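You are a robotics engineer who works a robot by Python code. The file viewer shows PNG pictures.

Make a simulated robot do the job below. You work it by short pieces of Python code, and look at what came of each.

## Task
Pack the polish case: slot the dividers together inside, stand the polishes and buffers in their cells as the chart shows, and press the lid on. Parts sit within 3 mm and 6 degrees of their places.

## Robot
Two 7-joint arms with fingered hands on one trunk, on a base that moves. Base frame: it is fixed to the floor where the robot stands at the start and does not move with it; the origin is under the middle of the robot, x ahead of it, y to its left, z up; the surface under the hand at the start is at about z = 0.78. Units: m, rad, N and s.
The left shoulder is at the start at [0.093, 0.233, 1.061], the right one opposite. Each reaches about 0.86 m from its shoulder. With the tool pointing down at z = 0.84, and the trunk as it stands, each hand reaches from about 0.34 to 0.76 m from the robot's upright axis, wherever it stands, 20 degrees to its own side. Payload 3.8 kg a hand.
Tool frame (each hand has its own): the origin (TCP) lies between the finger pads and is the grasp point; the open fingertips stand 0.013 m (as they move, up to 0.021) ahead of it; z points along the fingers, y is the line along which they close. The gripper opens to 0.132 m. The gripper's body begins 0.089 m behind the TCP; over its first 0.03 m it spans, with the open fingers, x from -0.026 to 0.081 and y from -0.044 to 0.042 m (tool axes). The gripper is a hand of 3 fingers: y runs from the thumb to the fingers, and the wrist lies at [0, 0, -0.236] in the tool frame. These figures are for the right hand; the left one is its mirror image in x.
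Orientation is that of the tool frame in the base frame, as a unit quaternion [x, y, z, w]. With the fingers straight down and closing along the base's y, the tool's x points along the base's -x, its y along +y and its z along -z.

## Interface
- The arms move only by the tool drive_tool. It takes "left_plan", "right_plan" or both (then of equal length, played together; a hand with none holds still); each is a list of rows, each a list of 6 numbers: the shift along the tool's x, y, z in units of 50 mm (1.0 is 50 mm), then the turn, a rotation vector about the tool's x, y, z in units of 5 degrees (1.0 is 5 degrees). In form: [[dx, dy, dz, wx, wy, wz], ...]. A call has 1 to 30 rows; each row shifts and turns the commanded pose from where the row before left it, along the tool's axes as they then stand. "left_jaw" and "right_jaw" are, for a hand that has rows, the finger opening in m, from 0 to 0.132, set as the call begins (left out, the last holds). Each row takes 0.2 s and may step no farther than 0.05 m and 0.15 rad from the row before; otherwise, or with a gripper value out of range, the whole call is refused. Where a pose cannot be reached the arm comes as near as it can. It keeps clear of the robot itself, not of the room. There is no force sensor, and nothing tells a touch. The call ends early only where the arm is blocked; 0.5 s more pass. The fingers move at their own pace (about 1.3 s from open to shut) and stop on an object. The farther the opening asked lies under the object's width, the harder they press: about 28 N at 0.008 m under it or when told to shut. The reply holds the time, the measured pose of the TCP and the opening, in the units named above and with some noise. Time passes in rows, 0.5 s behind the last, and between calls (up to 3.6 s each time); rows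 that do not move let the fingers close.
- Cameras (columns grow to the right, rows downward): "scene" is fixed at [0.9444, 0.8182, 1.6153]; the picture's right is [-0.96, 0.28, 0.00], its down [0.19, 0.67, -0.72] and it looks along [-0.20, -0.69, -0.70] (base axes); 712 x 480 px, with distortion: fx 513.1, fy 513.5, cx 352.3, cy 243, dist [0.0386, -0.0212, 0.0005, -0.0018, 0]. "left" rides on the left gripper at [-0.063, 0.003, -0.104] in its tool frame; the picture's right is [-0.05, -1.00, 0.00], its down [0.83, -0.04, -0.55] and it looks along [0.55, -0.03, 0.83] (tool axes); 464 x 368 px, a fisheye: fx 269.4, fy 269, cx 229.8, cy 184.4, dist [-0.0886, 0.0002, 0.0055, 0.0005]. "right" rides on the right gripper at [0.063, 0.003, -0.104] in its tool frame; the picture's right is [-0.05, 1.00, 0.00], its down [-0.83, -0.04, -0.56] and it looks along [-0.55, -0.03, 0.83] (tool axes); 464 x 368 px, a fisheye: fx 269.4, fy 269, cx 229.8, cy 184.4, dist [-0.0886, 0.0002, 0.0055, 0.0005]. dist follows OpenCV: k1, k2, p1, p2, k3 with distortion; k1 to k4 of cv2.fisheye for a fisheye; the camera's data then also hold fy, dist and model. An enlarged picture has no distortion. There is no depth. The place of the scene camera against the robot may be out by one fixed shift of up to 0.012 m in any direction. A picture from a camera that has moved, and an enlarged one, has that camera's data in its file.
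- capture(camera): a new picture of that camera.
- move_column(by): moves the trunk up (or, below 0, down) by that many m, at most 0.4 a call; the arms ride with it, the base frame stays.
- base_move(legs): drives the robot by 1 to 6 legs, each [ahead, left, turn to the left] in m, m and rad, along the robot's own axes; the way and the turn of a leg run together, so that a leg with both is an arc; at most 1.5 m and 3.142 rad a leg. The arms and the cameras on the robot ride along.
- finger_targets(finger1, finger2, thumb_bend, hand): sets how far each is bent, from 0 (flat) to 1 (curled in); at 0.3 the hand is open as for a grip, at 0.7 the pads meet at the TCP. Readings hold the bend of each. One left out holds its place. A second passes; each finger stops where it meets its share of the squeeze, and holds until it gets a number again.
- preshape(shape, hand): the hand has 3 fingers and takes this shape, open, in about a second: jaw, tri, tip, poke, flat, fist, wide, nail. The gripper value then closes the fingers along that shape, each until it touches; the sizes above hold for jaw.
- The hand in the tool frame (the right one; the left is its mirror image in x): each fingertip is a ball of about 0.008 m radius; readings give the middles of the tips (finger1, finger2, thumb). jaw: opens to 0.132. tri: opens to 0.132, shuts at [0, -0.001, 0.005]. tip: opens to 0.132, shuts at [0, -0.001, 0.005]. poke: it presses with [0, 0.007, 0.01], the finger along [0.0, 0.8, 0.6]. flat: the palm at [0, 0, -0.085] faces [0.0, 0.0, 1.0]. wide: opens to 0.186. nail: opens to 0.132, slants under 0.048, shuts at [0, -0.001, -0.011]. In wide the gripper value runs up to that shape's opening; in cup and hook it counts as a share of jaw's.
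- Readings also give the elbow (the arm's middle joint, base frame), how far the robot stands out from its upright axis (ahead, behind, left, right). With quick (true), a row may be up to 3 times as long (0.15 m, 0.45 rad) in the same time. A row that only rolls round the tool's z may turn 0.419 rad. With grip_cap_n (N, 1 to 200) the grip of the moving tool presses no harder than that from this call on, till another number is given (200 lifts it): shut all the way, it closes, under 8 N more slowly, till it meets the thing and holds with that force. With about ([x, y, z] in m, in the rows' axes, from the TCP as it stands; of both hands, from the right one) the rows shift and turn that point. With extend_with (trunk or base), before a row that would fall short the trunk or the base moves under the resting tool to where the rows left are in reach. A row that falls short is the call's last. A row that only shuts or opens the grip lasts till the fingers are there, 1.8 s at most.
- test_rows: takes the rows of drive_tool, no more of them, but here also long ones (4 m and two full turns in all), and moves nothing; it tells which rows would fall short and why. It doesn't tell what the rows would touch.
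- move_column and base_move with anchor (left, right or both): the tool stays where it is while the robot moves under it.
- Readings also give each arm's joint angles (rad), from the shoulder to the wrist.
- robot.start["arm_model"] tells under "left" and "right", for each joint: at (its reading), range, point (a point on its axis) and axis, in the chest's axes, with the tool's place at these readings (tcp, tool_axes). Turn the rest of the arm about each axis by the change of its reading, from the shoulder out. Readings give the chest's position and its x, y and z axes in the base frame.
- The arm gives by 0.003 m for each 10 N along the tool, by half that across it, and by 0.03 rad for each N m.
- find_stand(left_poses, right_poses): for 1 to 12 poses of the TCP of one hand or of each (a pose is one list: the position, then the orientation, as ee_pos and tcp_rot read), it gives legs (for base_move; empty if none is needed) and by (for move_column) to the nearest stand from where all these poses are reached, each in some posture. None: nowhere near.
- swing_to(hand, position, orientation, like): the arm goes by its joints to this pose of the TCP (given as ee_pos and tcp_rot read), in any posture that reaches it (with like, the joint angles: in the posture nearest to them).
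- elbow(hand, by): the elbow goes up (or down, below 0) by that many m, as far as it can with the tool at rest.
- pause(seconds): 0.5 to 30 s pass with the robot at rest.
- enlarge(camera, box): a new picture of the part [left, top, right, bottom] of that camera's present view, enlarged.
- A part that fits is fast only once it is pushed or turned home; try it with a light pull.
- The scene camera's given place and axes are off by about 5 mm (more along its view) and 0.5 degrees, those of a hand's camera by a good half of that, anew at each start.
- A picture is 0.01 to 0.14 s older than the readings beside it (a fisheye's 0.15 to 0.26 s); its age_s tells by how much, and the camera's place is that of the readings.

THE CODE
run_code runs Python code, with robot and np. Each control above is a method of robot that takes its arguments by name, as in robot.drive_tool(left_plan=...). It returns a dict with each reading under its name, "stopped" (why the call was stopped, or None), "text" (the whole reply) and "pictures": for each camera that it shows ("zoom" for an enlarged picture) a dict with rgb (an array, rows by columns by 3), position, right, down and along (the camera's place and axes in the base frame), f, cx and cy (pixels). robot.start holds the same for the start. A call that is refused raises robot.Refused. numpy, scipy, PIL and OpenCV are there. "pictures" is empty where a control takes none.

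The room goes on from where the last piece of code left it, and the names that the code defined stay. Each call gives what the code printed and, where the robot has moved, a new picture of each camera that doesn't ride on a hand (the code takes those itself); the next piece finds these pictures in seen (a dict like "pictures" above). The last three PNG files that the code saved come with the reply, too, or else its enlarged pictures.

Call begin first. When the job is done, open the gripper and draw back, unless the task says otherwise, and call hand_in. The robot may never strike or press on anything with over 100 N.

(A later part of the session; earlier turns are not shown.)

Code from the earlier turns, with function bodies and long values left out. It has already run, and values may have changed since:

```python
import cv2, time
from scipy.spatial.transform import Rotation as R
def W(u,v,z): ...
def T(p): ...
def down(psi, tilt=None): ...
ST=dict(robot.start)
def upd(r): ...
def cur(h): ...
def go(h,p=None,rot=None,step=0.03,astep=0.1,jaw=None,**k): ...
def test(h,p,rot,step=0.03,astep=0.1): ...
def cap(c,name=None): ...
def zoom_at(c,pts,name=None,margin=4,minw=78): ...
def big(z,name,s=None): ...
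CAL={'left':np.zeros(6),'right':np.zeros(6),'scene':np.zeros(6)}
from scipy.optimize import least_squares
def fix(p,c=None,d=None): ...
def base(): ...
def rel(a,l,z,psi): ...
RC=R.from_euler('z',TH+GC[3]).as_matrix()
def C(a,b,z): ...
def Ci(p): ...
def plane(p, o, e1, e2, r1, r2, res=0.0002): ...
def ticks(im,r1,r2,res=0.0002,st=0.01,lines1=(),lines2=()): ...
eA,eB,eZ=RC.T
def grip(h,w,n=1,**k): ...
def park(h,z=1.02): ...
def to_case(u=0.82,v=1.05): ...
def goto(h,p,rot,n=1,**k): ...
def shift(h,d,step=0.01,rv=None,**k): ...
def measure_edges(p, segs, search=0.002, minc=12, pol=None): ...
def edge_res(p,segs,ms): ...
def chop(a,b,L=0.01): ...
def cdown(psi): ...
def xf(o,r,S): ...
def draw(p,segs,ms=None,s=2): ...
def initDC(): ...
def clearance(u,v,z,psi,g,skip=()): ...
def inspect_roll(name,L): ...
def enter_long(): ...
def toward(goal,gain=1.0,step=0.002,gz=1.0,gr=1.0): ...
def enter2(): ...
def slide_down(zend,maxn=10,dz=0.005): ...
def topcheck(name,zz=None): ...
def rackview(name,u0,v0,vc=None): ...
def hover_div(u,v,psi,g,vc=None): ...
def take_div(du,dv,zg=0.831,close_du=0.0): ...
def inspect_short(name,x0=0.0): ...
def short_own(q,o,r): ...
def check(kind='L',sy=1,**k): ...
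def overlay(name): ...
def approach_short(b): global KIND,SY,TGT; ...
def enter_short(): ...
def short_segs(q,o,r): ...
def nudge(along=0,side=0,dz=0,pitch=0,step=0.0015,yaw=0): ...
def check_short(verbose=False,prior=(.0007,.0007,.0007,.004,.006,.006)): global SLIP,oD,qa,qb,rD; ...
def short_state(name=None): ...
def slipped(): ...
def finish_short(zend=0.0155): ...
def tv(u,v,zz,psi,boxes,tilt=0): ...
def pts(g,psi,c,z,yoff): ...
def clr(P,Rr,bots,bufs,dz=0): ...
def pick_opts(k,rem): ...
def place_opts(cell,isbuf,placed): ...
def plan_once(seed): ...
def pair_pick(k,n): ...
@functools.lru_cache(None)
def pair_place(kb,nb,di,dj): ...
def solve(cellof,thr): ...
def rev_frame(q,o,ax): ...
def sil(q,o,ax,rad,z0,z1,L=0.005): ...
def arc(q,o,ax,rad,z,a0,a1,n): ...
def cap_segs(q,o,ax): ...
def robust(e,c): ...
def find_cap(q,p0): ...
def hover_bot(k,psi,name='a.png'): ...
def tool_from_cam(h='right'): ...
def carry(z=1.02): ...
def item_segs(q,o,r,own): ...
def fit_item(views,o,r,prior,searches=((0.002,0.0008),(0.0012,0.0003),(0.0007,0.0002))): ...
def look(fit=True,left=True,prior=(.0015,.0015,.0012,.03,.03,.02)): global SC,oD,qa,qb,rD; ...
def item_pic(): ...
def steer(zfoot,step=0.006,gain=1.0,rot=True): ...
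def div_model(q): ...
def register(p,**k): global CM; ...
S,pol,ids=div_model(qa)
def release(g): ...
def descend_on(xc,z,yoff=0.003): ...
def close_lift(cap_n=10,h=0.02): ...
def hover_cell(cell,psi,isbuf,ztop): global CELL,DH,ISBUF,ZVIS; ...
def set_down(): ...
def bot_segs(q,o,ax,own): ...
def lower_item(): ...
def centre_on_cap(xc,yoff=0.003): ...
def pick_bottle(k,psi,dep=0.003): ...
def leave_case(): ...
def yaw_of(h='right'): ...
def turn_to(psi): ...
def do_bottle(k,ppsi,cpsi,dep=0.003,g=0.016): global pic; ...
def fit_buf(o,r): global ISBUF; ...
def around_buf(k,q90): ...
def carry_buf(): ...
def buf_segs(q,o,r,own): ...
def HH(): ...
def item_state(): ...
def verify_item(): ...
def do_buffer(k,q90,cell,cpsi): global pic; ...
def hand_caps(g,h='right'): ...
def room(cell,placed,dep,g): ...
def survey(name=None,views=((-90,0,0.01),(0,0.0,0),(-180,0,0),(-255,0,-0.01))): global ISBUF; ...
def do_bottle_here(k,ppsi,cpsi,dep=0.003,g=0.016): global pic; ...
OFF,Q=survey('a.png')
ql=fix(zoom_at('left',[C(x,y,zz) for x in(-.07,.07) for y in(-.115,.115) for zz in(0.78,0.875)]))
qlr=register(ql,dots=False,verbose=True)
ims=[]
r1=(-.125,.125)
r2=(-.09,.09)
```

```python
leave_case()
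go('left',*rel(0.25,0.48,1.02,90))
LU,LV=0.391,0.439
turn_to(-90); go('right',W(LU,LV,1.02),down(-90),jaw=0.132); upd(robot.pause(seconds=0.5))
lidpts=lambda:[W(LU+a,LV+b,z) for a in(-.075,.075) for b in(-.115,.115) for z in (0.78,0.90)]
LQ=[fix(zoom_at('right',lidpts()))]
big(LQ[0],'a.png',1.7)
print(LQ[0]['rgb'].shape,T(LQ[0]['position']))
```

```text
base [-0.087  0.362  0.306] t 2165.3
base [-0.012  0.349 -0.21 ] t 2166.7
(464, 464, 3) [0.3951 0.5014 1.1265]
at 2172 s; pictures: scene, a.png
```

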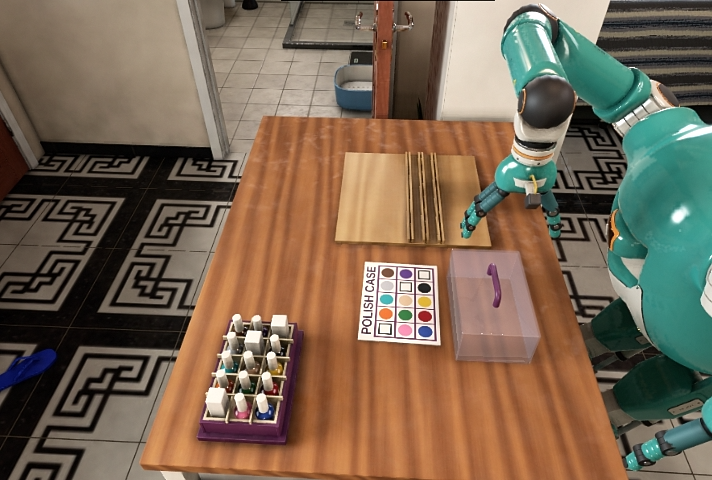

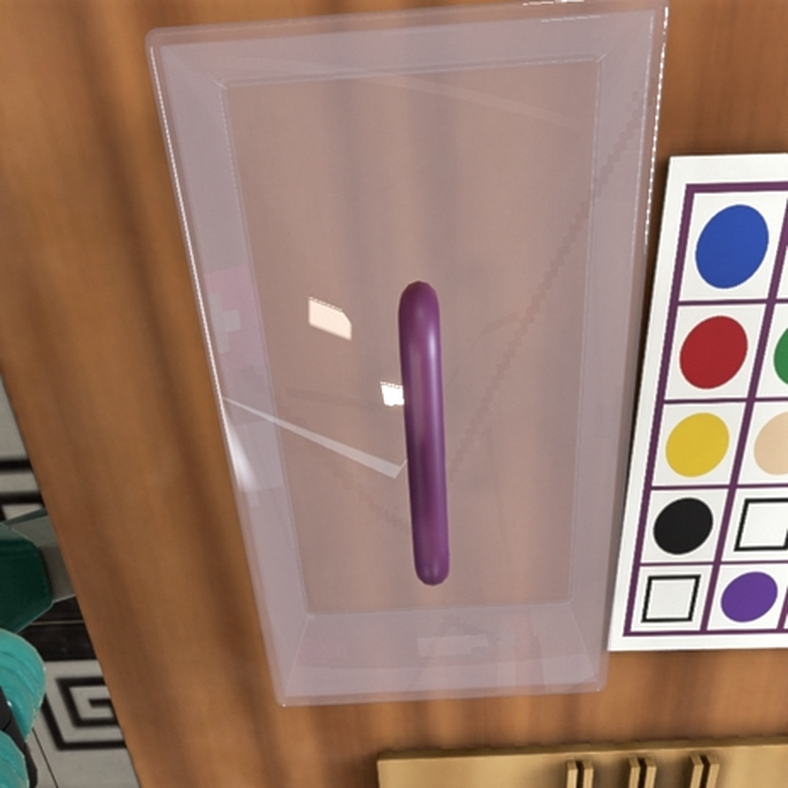

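```python
for du,dv,psi in((0.10,-0.06,-90),(0.06,0.0,0),(0.0,-0.07,-90)):
    go('right',W(LU+du,LV+dv,1.02),down(psi),astep=0.12); upd(robot.pause(seconds=0.5))
    LQ.append(fix(zoom_at('right',lidpts())))
def box_edges(ha,hb,z0,z1,which='tbv',L=0.025,m=0.008):
    S=[];tag=[]
    for z,t in((z1,'t'),(z0,'b')):
        if t not in which: continue
        for s in(-1,1):
            x=chop([s*ha,-hb+m,z],[s*ha,hb-m,z],L); S+=x; tag+=[(t,'a',s)]*len(x)
            x=chop([-ha+m,s*hb,z],[ha-m,s*hb,z],L); S+=x; tag+=[(t,'b',s)]*len(x)
    if 'v' in which:
        for s in(-1,1):
            for s2 in(-1,1):
                x=chop([s*ha,s2*hb,z0+m],[s*ha,s2*hb,z1-m],L); S+=x; tag+=[('v',s,s2)]*len(x)
    return np.array(S),tag
RT=R.from_rotvec([0,0,np.radians(-19.5)])
print(W(1,0,0),RT.apply([1,0,0]))
S,tag=box_edges(0.0695,0.1075,0.784,0.867)
ims=[cv2.resize(draw(q,xf(W(LU,LV,0),RT,S),None,2),(700,int(700*q['rgb'].shape[0]/q['rgb'].shape[1]))) for q in LQ]
print([i.shape for i in ims])
h=max(i.shape[0] for i in ims); ims=[np.pad(i,((0,h-i.shape[0]),(0,0),(0,0))) for i in ims]
big(np.hstack(ims[:2]),'a.png'); big(np.hstack(ims[2:]),'b.png')
```

```text
Traceback (most recent call last):
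  File "code136", line 17, in <module>
    print(W(1,0,0),RT.apply([1,0,0]))
          ~^^^^^^^
  File "code5", line 4, in W
    def W(u,v,z): return RT@np.array([u,v,z],float)
                         ~~^~~~~~~~~~~~~~~~~~~~~~~~
ValueError: matmul: Input operand 0 does not have enough dimensions (has 0, gufunc core with signature (n?,k),(k,m?)->(n?,m?) requires 1)
at 2181 s; pictures: scene, 3412_zoom.png, 3416_zoom.png, 3420_zoom.png
```

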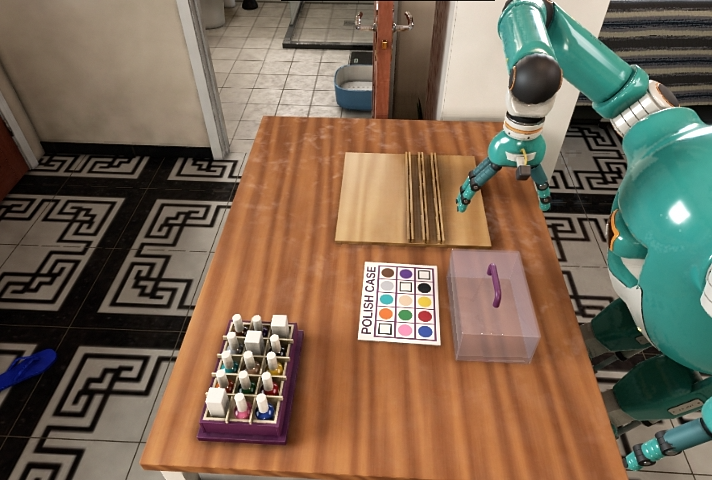

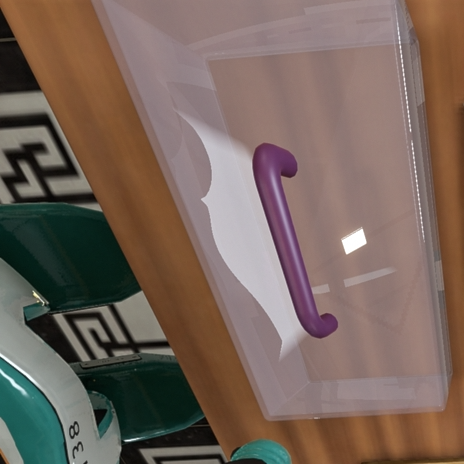

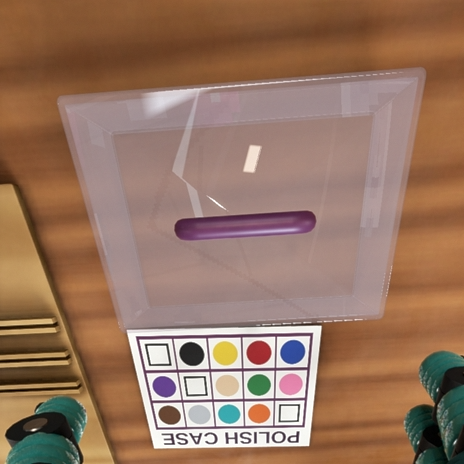

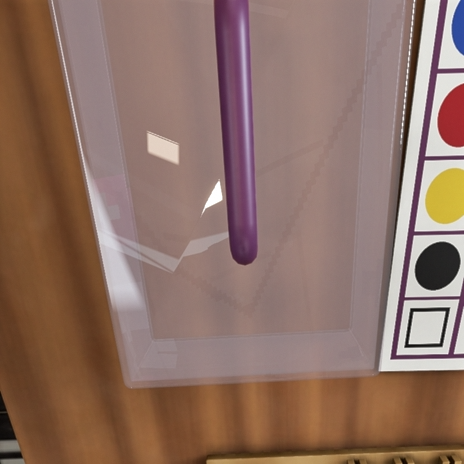

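```python
import linecache
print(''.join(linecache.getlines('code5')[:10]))
RTr=R.from_rotvec([0,0,np.radians(-19.5)]); RT=RTr.as_matrix()
print(T(LQ[0]['position']), T(C(0,0,0)), base())
```

```text
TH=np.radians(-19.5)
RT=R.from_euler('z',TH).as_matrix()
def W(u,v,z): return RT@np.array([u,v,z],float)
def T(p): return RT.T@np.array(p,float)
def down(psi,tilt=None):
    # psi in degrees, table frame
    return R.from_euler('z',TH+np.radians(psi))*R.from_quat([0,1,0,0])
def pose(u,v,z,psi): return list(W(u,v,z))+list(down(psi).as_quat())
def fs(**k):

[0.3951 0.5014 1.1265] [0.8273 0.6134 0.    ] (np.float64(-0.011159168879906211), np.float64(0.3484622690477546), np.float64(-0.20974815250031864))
at 2181 s; pictures: none, as the robot has not moved
```

```python
def lid_fit_table(LQ,x0):
    x=np.array(x0,float)  # u,v,yaw,ha,hb,z0,z1
    def model(x):
        S,tag=box_edges(x[3],x[4],x[5],x[6],'tb',0.0225)
        return xf(W(x[0],x[1],0),RTr*R.from_rotvec([0,0,x[2]]),S),tag
    for search,c in((0.004,0.001),(0.002,0.0005),(0.0012,0.0003)):
        S,tag=model(x); MS=[[m for m in measure_edges(q,S,search,3)] for q in LQ]
        def f(y):
            S,_=model(y); return np.r_[np.concatenate([robust(edge_res(q,S,m),c) for q,m in zip(LQ,MS)]),(y-x0)/[.01,.01,.05,.003,.003,.004,.004]]
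        s=least_squares(f,x,x_scale=0.001); x=s.x
        print(np.round(x,4),(np.abs(s.fun)<1.2).sum(),len(s.fun))
    return x,model(x)[0],MS
xl,S,MS=lid_fit_table(LQ,[LU,LV,0,0.0695,0.1075,0.784,0.867])
ims=[cv2.resize(draw(q,S,None,2),(700,int(700*q['rgb'].shape[0]/q['rgb'].shape[1]))) for q in LQ]
big(np.hstack(ims[:2]),'a.png'); big(np.hstack(ims[2:]),'b.png')
```

```text
[0.3909 0.4388 0.003  0.0692 0.1077 0.7739 0.8629] 157 187
[0.3906 0.4387 0.0038 0.0695 0.1082 0.7713 0.8617] 132 196
[0.3905 0.4387 0.0044 0.0695 0.1084 0.7707 0.8613] 112 195
at 2181 s; pictures: a.png, b.png
```

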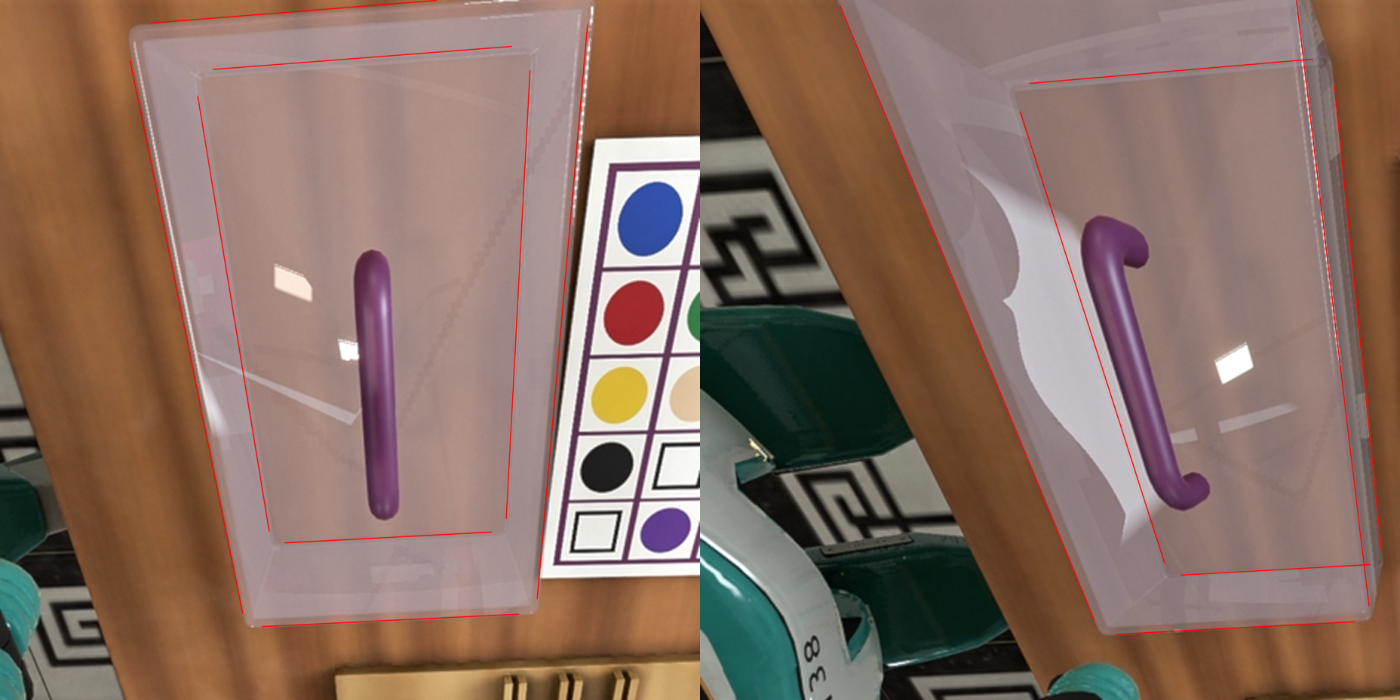

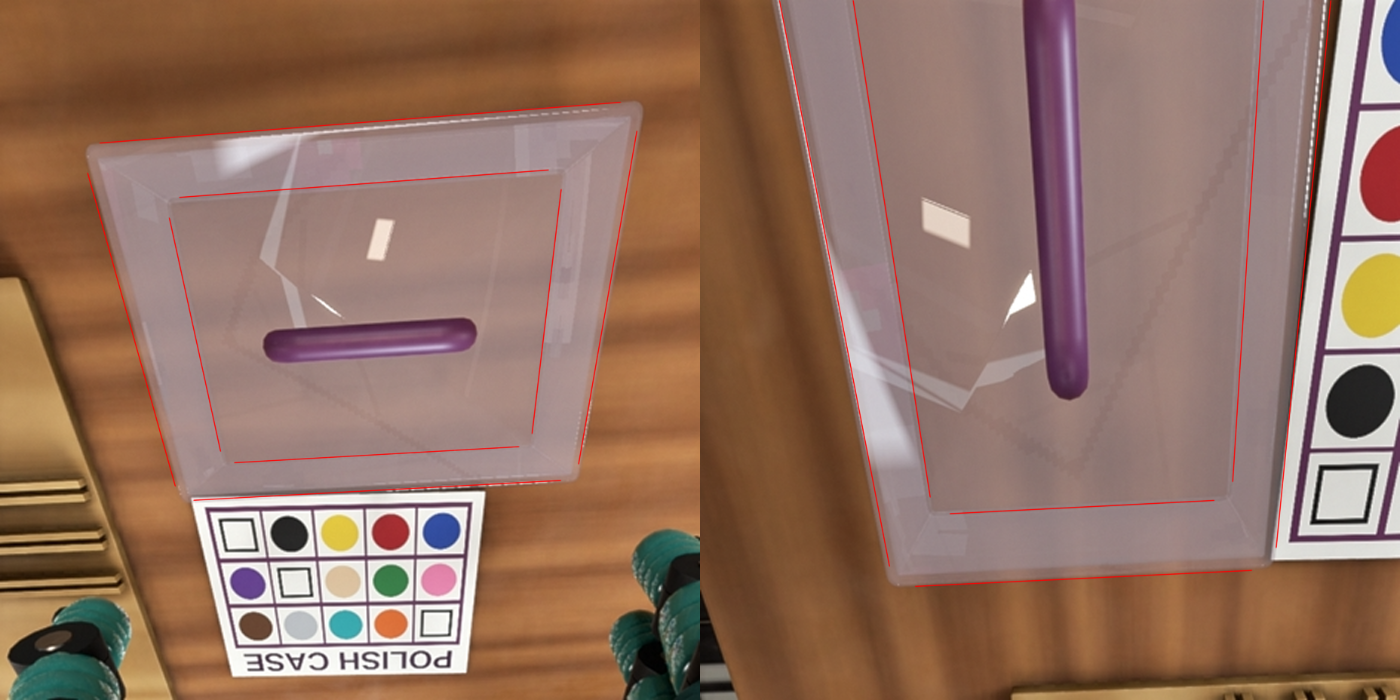

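```python
def bar_segs(q,c,ax,rad,half=0.024,n=4):
    S=[]
    v=q['position']-c; v=v-ax*(v@ax); D=np.linalg.norm(v); v/=D; w=np.cross(ax,v)
    for s in(-1,1):
        o=c+rad*(v*rad/D+s*w*np.sqrt(1-(rad/D)**2)); S+=chop(o-ax*half,o+ax*half,2*half/n)
    return np.array(S)
x=np.array([0.3905,0.895,0.0044,0.0055])
for search,c in((0.004,0.001),(0.002,0.0005),(0.001,0.0003)):
    mod=lambda y,q:bar_segs(q,W(y[0],0.4387,y[1]),RT@np.array([-np.sin(y[2]),np.cos(y[2]),0]),y[3])
    MS=[measure_edges(q,mod(x,q),search,5) for q in LQ]
    s=least_squares(lambda y:np.concatenate([robust(edge_res(q,mod(y,q),m),c) for q,m in zip(LQ,MS)]),x,x_scale=0.001); x=s.x
    print(np.round(x,4),(np.abs(s.fun)<1.2).sum(),len(s.fun))
xbar=x
r1=(-.06,.06); r2=(-.02,.02)
big(np.vstack([ticks(plane(q,W(x[0],0.4387,x[1]),RT@[0,1,0],RT@[1,0,0],r1,r2,0.00015),r1,r2,0.00015,lines1=(0,),lines2=(0,)) for q in (LQ[0],LQ[2],LQ[3])]),'a.png')
```

```text
[0.3905 0.8909 0.021  0.0056] 25 32
[0.3905 0.8905 0.018  0.0056] 21 32
[0.3907 0.8909 0.026  0.0055] 12 32
at 2181 s; pictures: a.png
```

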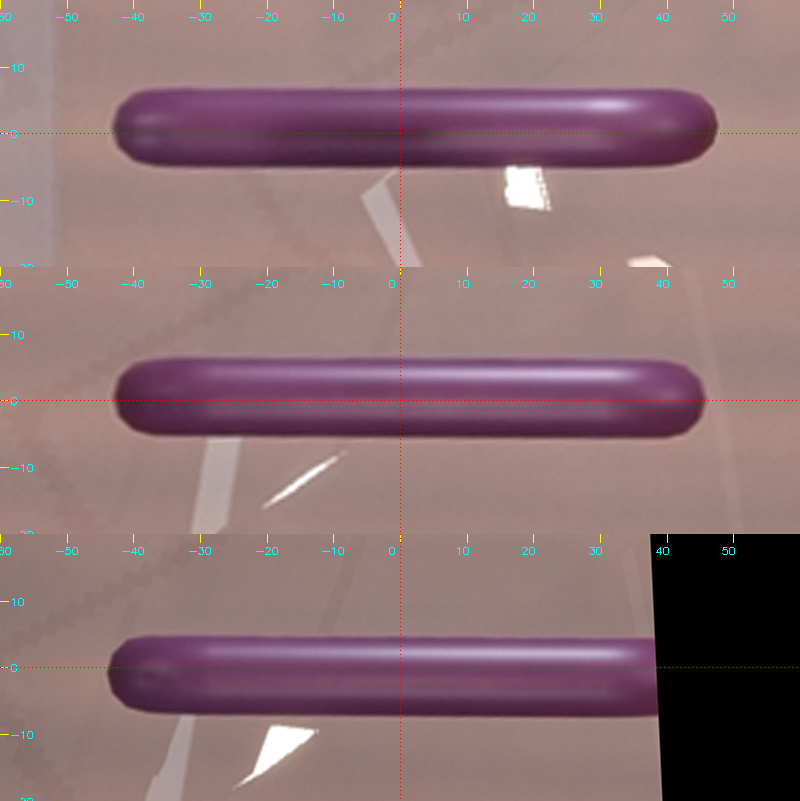

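```python
HU,HV=0.3907,0.4395
go('right',W(HU,HV,0.97),down(-90),jaw=0.035)
go('right',W(HU,HV,0.915),down(-90),step=0.012)
goto('right',W(HU,HV,0.895),down(-90),step=0.006)
upd(robot.pause(seconds=0.5))
q=fix(zoom_at('right',[W(HU+a,HV+b,z) for a in(-.03,.03) for b in(-.05,.05) for z in (0.865,0.90)]))
p,r=cur('right'); print(T(p),ST['right_fingertips'])
S=bar_segs(q,W(HU,HV,0.891),RT@[0,1,0],0.0056)
big(draw(q,S,None,2),'a.png')
```

```text
[0.391  0.4391 0.8968] [[0.0122, 0.0252, 0.0047], [-0.0119, 0.0253, 0.0054], [0.0007, -0.027, 0.0045]]
at 2186 s; pictures: scene, a.png
```

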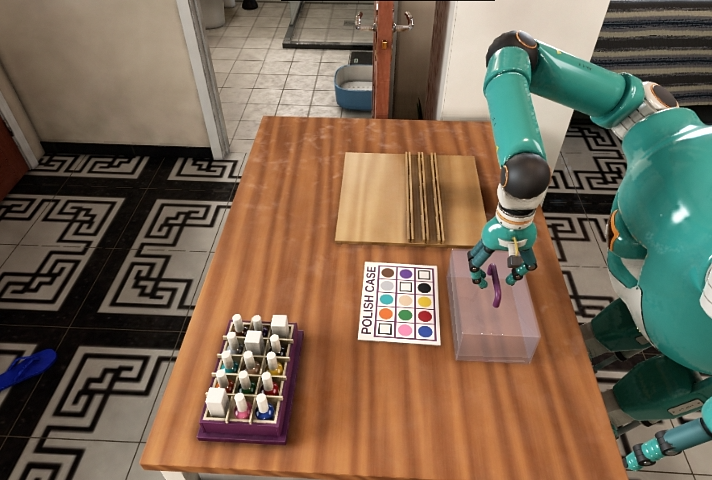

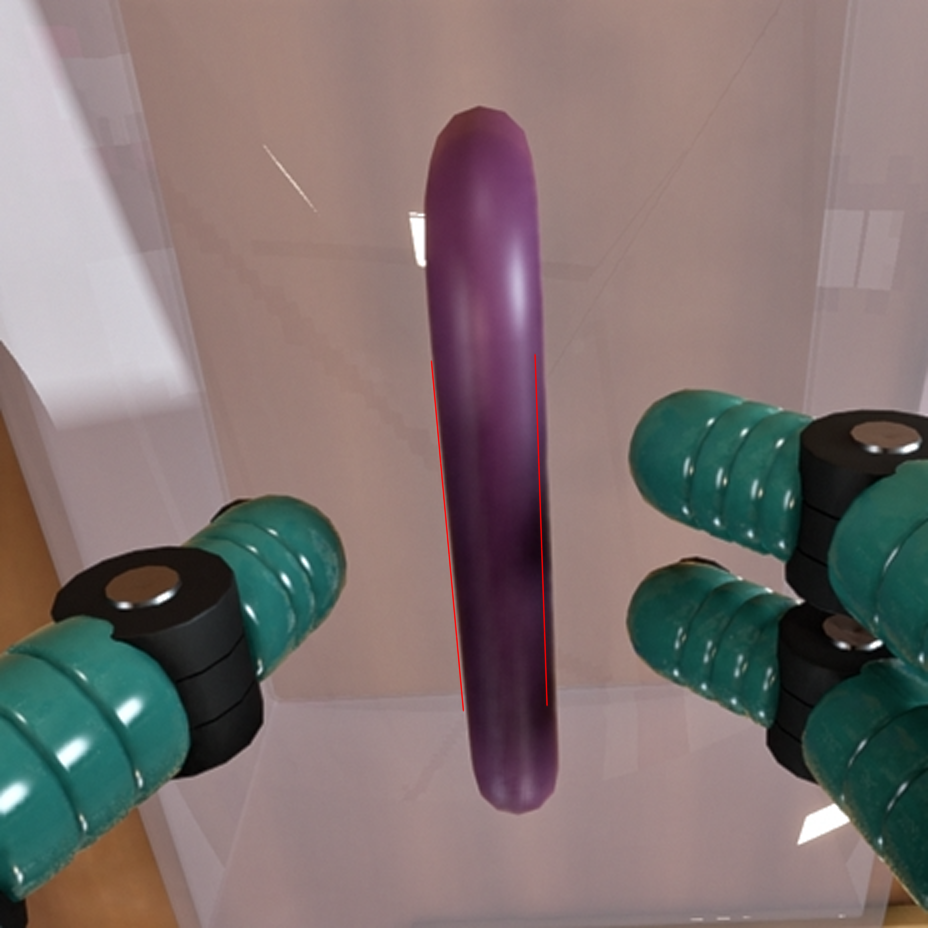

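```python
p,r=cur('right')
shift('right',r.apply([0,0.001,0])+[0,0,-0.0015],step=0.003)
upd(robot.pause(seconds=0.5))
grip('right',0.0,3,grip_cap_n=200); upd(robot.pause(seconds=0.5))
ps=[]
for i in range(3): upd(robot.pause(seconds=0.5)); ps.append(cur('right'))
PG=np.mean([p for p,r in ps],0); RG=R.concatenate([r for p,r in ps]).mean()
print(T(PG),ST['right_finger_gap'],ST['right_fingertips'])
g0=cap('right')
shift('right',[0,0,0.03],step=0.005); upd(robot.pause(seconds=0.8))
print(T(cur('right')[0]),ST['right_finger_gap'],ST['right_fingertips'])
g1=cap('right')
big(np.hstack([g0['rgb'],g1['rgb']]),'a.png',1.5)
```

```text
[0.3893 0.4394 0.8935] 0.0094 [[0.0118, 0.011, 0.0038], [-0.0128, 0.01, 0.0051], [-0.0003, -0.0107, 0.0032]]
[0.3927 0.4382 0.9232] 0.0094 [[0.0118, 0.011, 0.0038], [-0.0128, 0.01, 0.0051], [-0.0003, -0.0107, 0.0032]]
at 2195 s; pictures: scene, a.png
```

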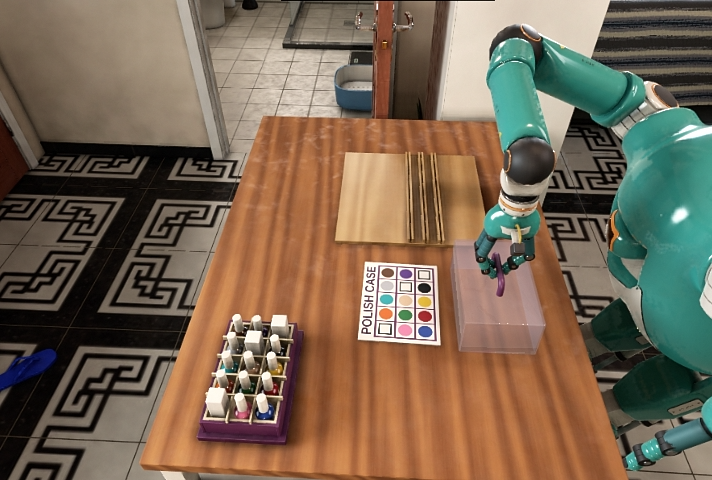

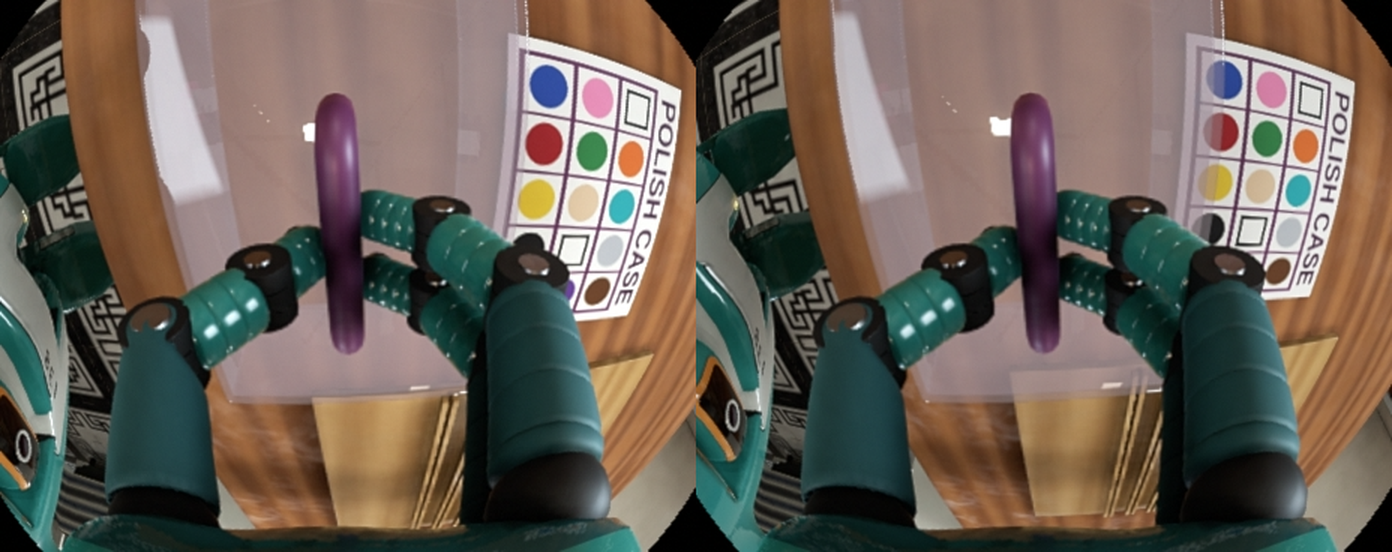

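```python
p,r=cur('right'); go('right',p*[1,1,0]+[0,0,1.03],r,step=0.012)
go('right',W(0.42,0.18,1.03),down(-20),step=0.015,astep=0.06)
park('left')
g2=cap('right')
r_=to_case(); print(r_.get('stopped'))
g3=cap('right'); print(T(cur('right')[0]),ST['right_finger_gap'])
big(np.hstack([g2['rgb'],g3['rgb']]),'a.png',1.5)
```

```text
base [  0.819   1.115 -89.477] t 2218.4
base [  0.822   1.052 -90.05 ] t 2219.9
None
[0.6522 0.6174 1.029 ] 0.009
at 2220 s; pictures: scene, a.png
```

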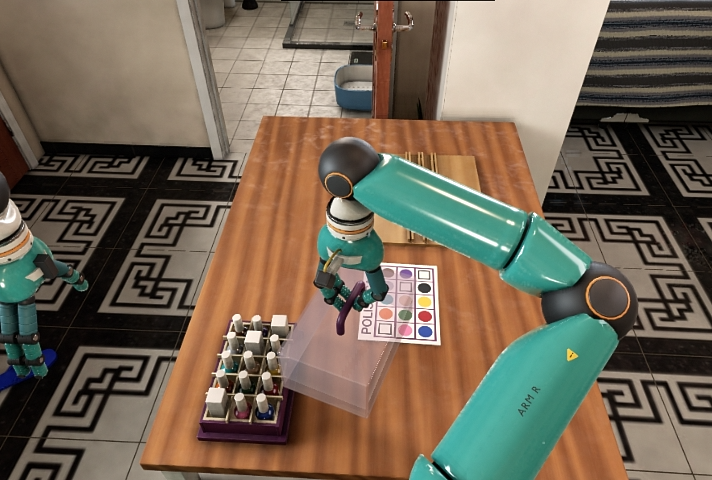

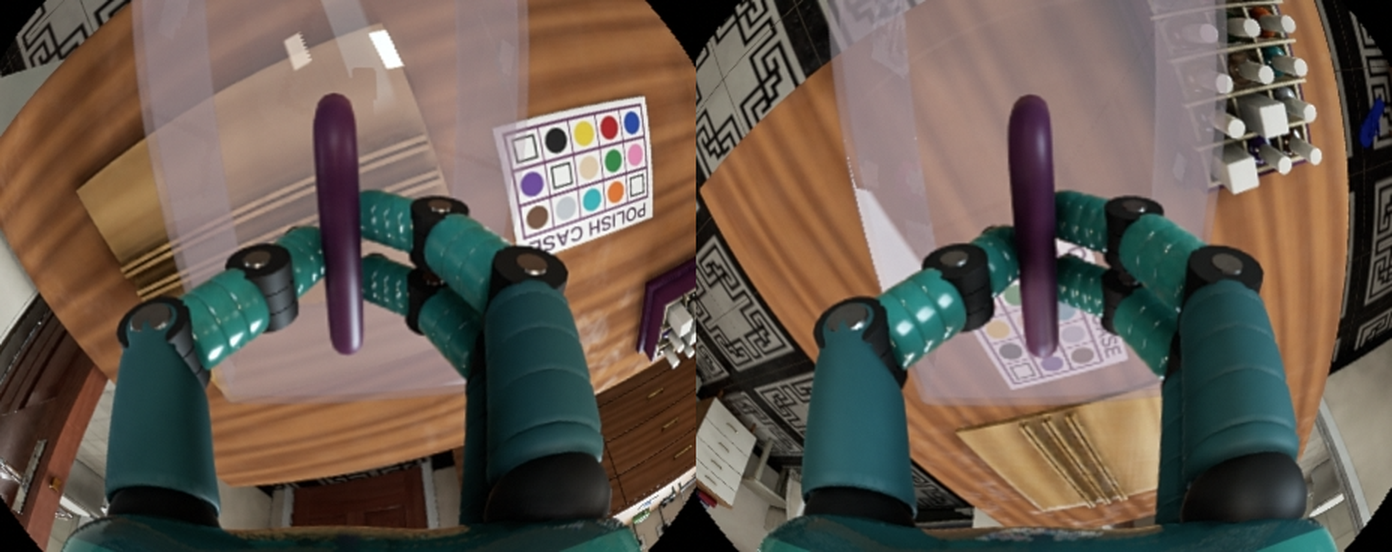

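```python
RCr=R.from_matrix(RC); print(np.degrees((RTr.inv()*RCr).as_rotvec()))
LH=[RG.inv().apply(W(0.3905,0.4387,0.780)-PG), RG.inv()*RTr*R.from_rotvec([0,0,0.004])]
print(LH[0], np.degrees((cdown(-90).inv()*RCr*LH[1].inv()*R.identity()).as_rotvec()))
def lid_now():
    p,r=cur('right'); return p+r.apply(LH[0]), r*LH[1]
def tcp_for(o,r):
    rt=r*LH[1].inv(); return o-rt.apply(LH[0]), rt
pt,rt=tcp_for(C(0,0,0.915),RCr)
go('right',pt,rt,step=0.015,astep=0.05)
pt,rt=tcp_for(C(0,0,0.897),RCr)
go('right',pt,rt,step=0.008)
go('left',W(1.05,0.62,0.98),down(0)*R.from_euler('y',25,degrees=True))
go('left',C(0.21,0,0.93),down(0)*R.from_euler('y',45,degrees=True))
upd(robot.pause(seconds=1))
o,r=lid_now(); print(Ci(o))
ql=register(fix(zoom_at('left',[C(x,y,zz) for x in(-.07,.07) for y in(-.115,.115) for zz in(0.79,0.99)])),dots=False,verbose=True)
S,tag=box_edges(0.0695,0.108,0,0.084)
big(draw(ql,xf(o,r,S),None,2)[::-1,::-1].copy(),'a.png')
qr=fix(zoom_at('right',[C(x,y,zz) for x in(-.075,.075) for y in(-.115,.115) for zz in(0.83,0.90)]))
big(draw(qr,xf(o,r,S),None,2),'b.png')
```

```text
[ 0.      0.     -0.2246]
[-0.0007  0.0009  0.1135] [-0.1598  0.0271  0.3601]
[-0.0001  0.0027  0.8951]
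reg left 19 29 0 d [-0.77  0.46  0.88 -0.23 -0.84  0.05] med 4.9e-05
at 2228 s; pictures: scene, a.png, b.png
```

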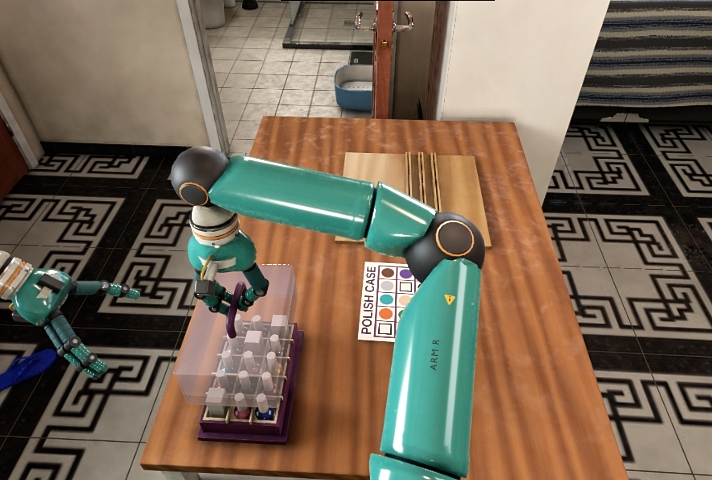

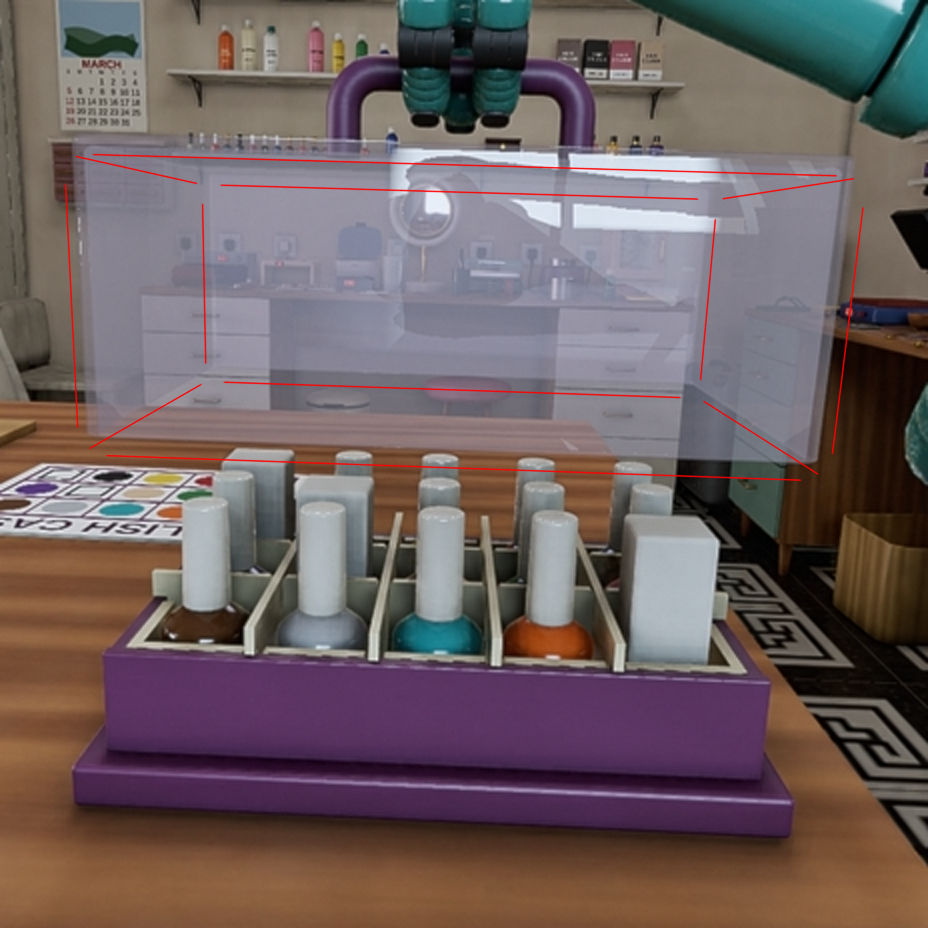

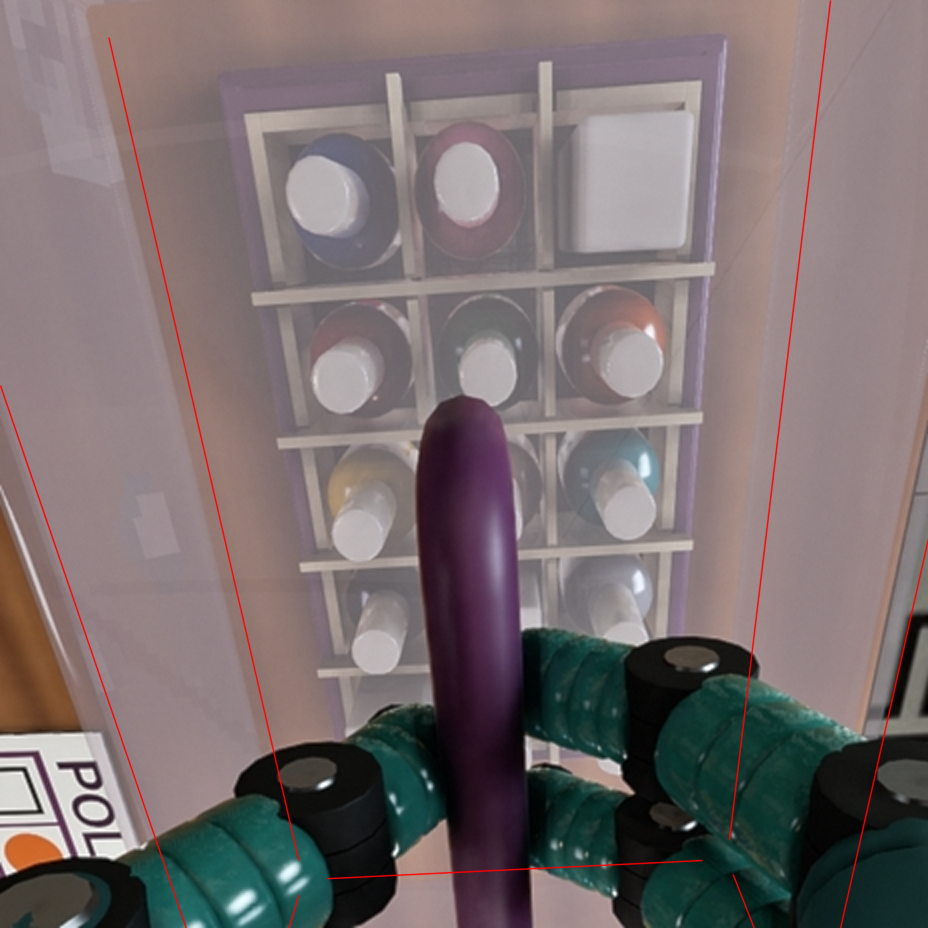

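```python
print(CAL.keys())
LPTS=lambda z1=0.995:[C(x,y,zz) for x in(-.075,.075) for y in(-.115,.115) for zz in(0.79,z1)]
VL=[ql]
def lpose(psi,D=0.21,z=0.93,tilt=45):
    c,s=np.cos(np.radians(psi)),np.sin(np.radians(psi))
    return C(D*c,D*s,z), down(psi)*R.from_euler('y',tilt,degrees=True)
for a in ((25,0.24,0.93,40),(-35,0.25,0.93,42),(-60,0.26,0.93,40),(-80,0.26,0.93,35)):
    print(a,test('left',*lpose(*a))[:200].split('\n')[0])
qs=fix(zoom_at('scene',LPTS()))
qs=register(qs,dots=False,verbose=True)
big(draw(qs,xf(o,r,S),None,2),'a.png'); print(qs['rgb'].shape)
```

```text
dict_keys(['left', 'right', 'scene'])
(25, 0.24, 0.93, 40) every row is in reach
(-35, 0.25, 0.93, 42) every row is in reach
(-60, 0.26, 0.93, 40) left hand would fall short: row 9, 10, 11 (row 9: joint 6 at its end (1 is at the shoulder); short by 0.019 m and 0.087 rad; no clear posture reaches the last pose from here; it does with the base 0.2
(-80, 0.26, 0.93, 35) left hand would fall short: row 10, 11, 12, 13, 14, 15 (row 10: joint 6 at its end (1 is at the shoulder); short by 0.009 m and 0.035 rad; no clear posture reaches the last pose from here; it does wit
reg scene 5 13 0 d [ 0.53  0.78 -0.72 -3.13  3.08  0.72] med 0.000214
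(481, 712, 3)
at 2228 s; pictures: scene, a.png
```

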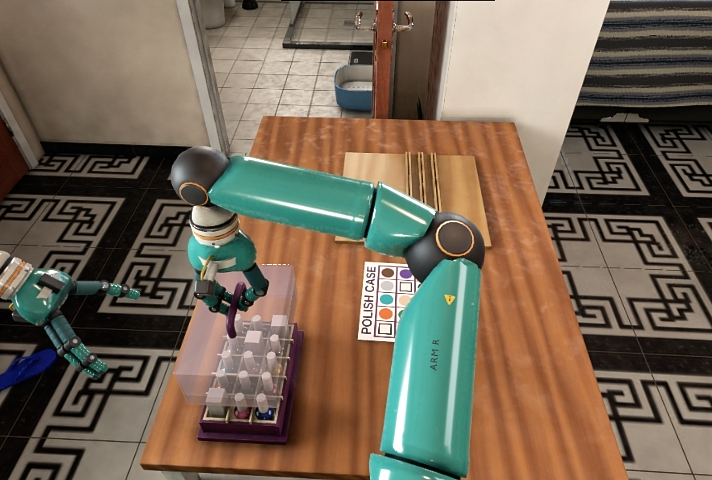

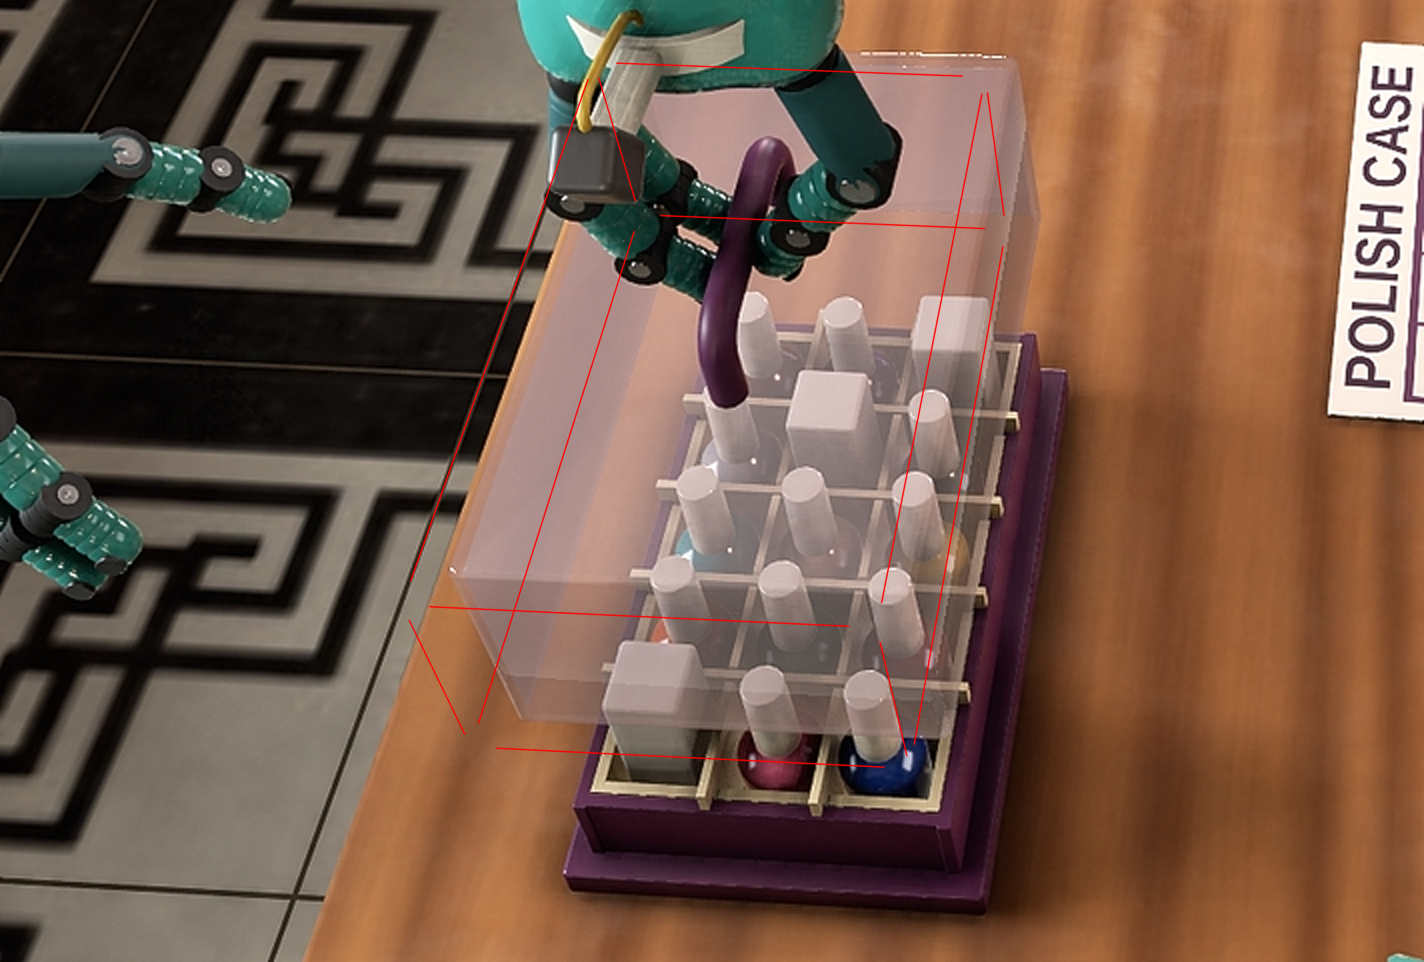

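```python
for a in ((25,0.25,0.93,42),(-20,0.25,0.93,42),(-42,0.26,0.93,42)):
    go('left',*lpose(*a),step=0.025); upd(robot.pause(seconds=0.7))
    VL.append(register(fix(zoom_at('left',LPTS())),dots=False,verbose=True))
qr=register(fix(zoom_at('right',[C(x,y,zz) for x in(-.075,.075) for y in(-.115,.115) for zz in(0.83,0.90)])),dots=False,verbose=True)
o,r=lid_now(); o=o+[0,0,0.0045]
ims=[cv2.resize(draw(q,xf(o,r,S),None,2)[::-1,::-1].copy(),(760,760)) for q in VL[1:]]
big(np.hstack([ims[0],ims[2]]),'a.png')
big(draw(qr,xf(o,r,S),None,2),'b.png')
```

```text
reg left 21 24 0 d [-0.89  0.22  0.81  0.19  0.47  1.3 ] med 3.8e-05
reg left 20 23 0 d [ 0.41  0.65  0.76  0.19  0.64 -1.47] med 2.9e-05
go: off by [0.0025 0.0083 0.0025] 0.04102635557741308
reg left 25 30 0 d [-0.53  0.31  1.31  0.95 -1.24 -0.35] med 3.6e-05
reg right 27 34 0 d [ 1.09 -0.4  -0.24 -0.63  0.    0.98] med 3.4e-05
at 2236 s; pictures: scene, a.png, b.png
```

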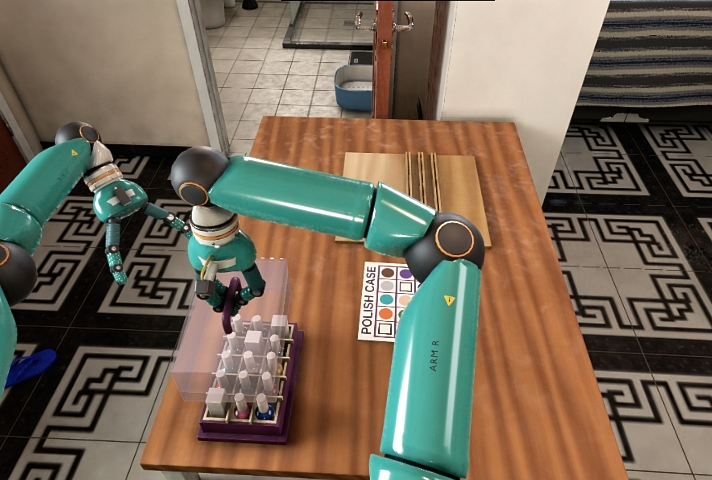

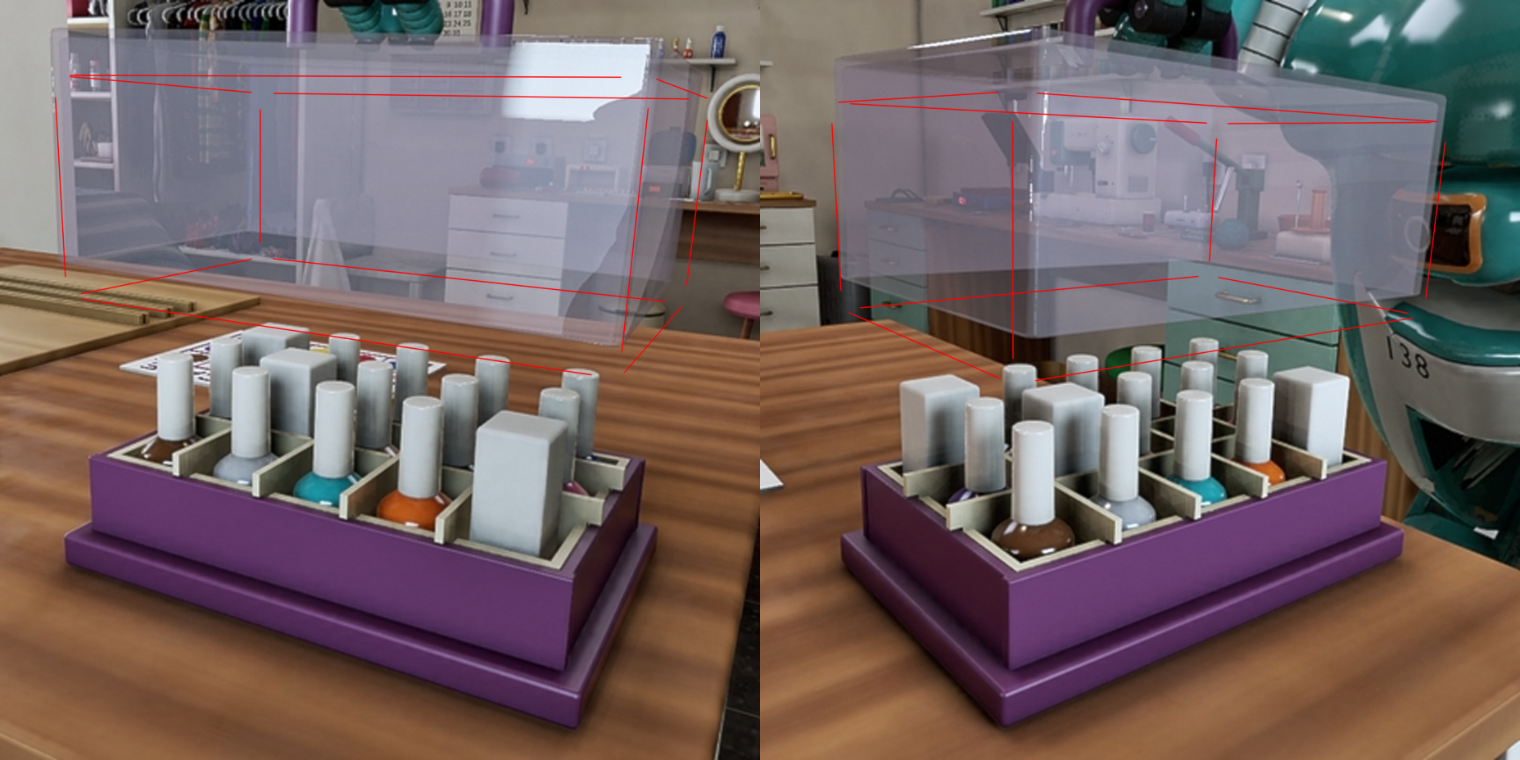

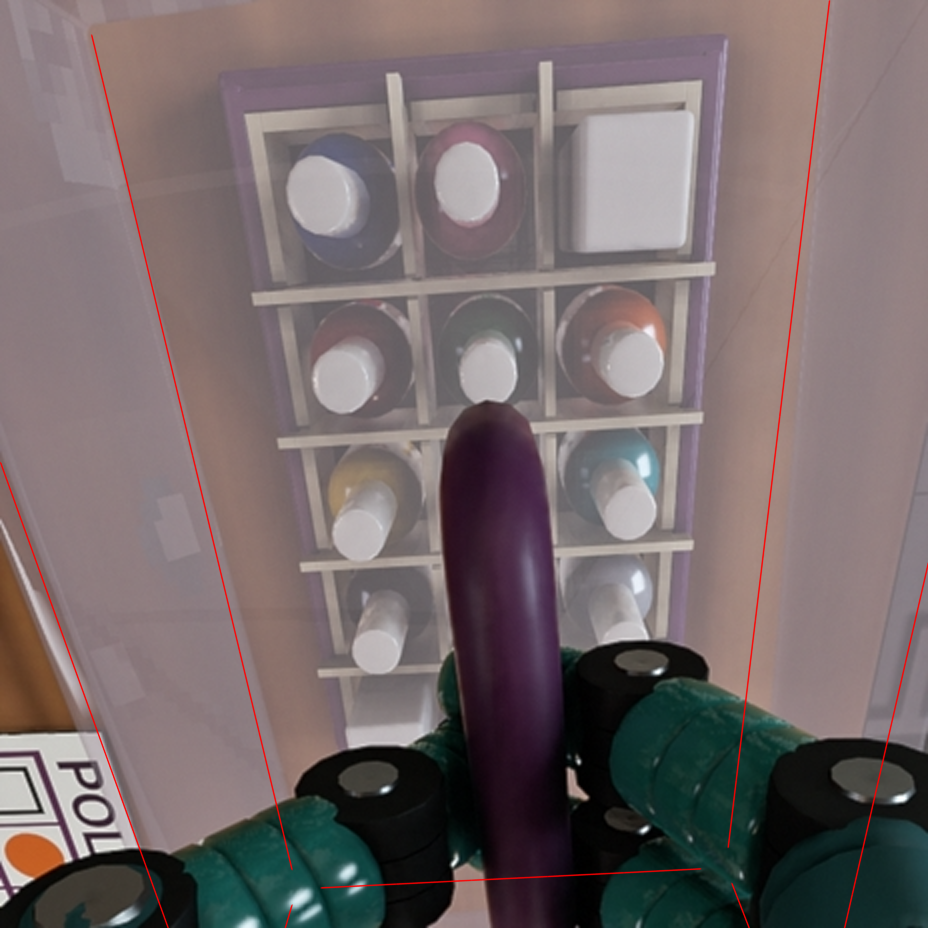

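```python
for i in range(3):
    upd(robot.pause(seconds=2)); print(ST['t'],ST['right_finger_gap'],ST['right_fingertips'],np.round(Ci(cur('right')[0]),4))
g4=cap('right')
big(np.hstack([g3['rgb'],g4['rgb']]),'a.png',1.5)
go('left',*lpose(-35,0.25,0.96,50),step=0.025); upd(robot.pause(seconds=0.7))
z=zoom_at('left',[C(x,y,zz) for x in(-.04,.04) for y in(-.05,.05) for zz in(0.98,1.05)])
big(z['rgb'][::-1,::-1].copy(),'b.png',1.8)
z=zoom_at('scene',[C(x,y,zz) for x in(-.04,.04) for y in(-.05,.05) for zz in(0.98,1.05)])
big(z,'c.png',1.3)
```

```text
2238.3 0.0004 [[0.0124, 0.0025, 0.0022], [-0.012, 0.0017, 0.0024], [-0.001, 0.0006, -0.0006]] [-0.0009  0.0033  1.0086]
2240.3 0.0004 [[0.0124, 0.0025, 0.0022], [-0.012, 0.0017, 0.0024], [-0.001, 0.0006, -0.0006]] [-0.001   0.0033  1.0086]
2242.3 0.0004 [[0.0124, 0.0025, 0.0022], [-0.012, 0.0017, 0.0024], [-0.001, 0.0006, -0.0006]] [-0.001   0.0033  1.0086]
at 2244 s; pictures: scene, a.png, b.png, c.png
```

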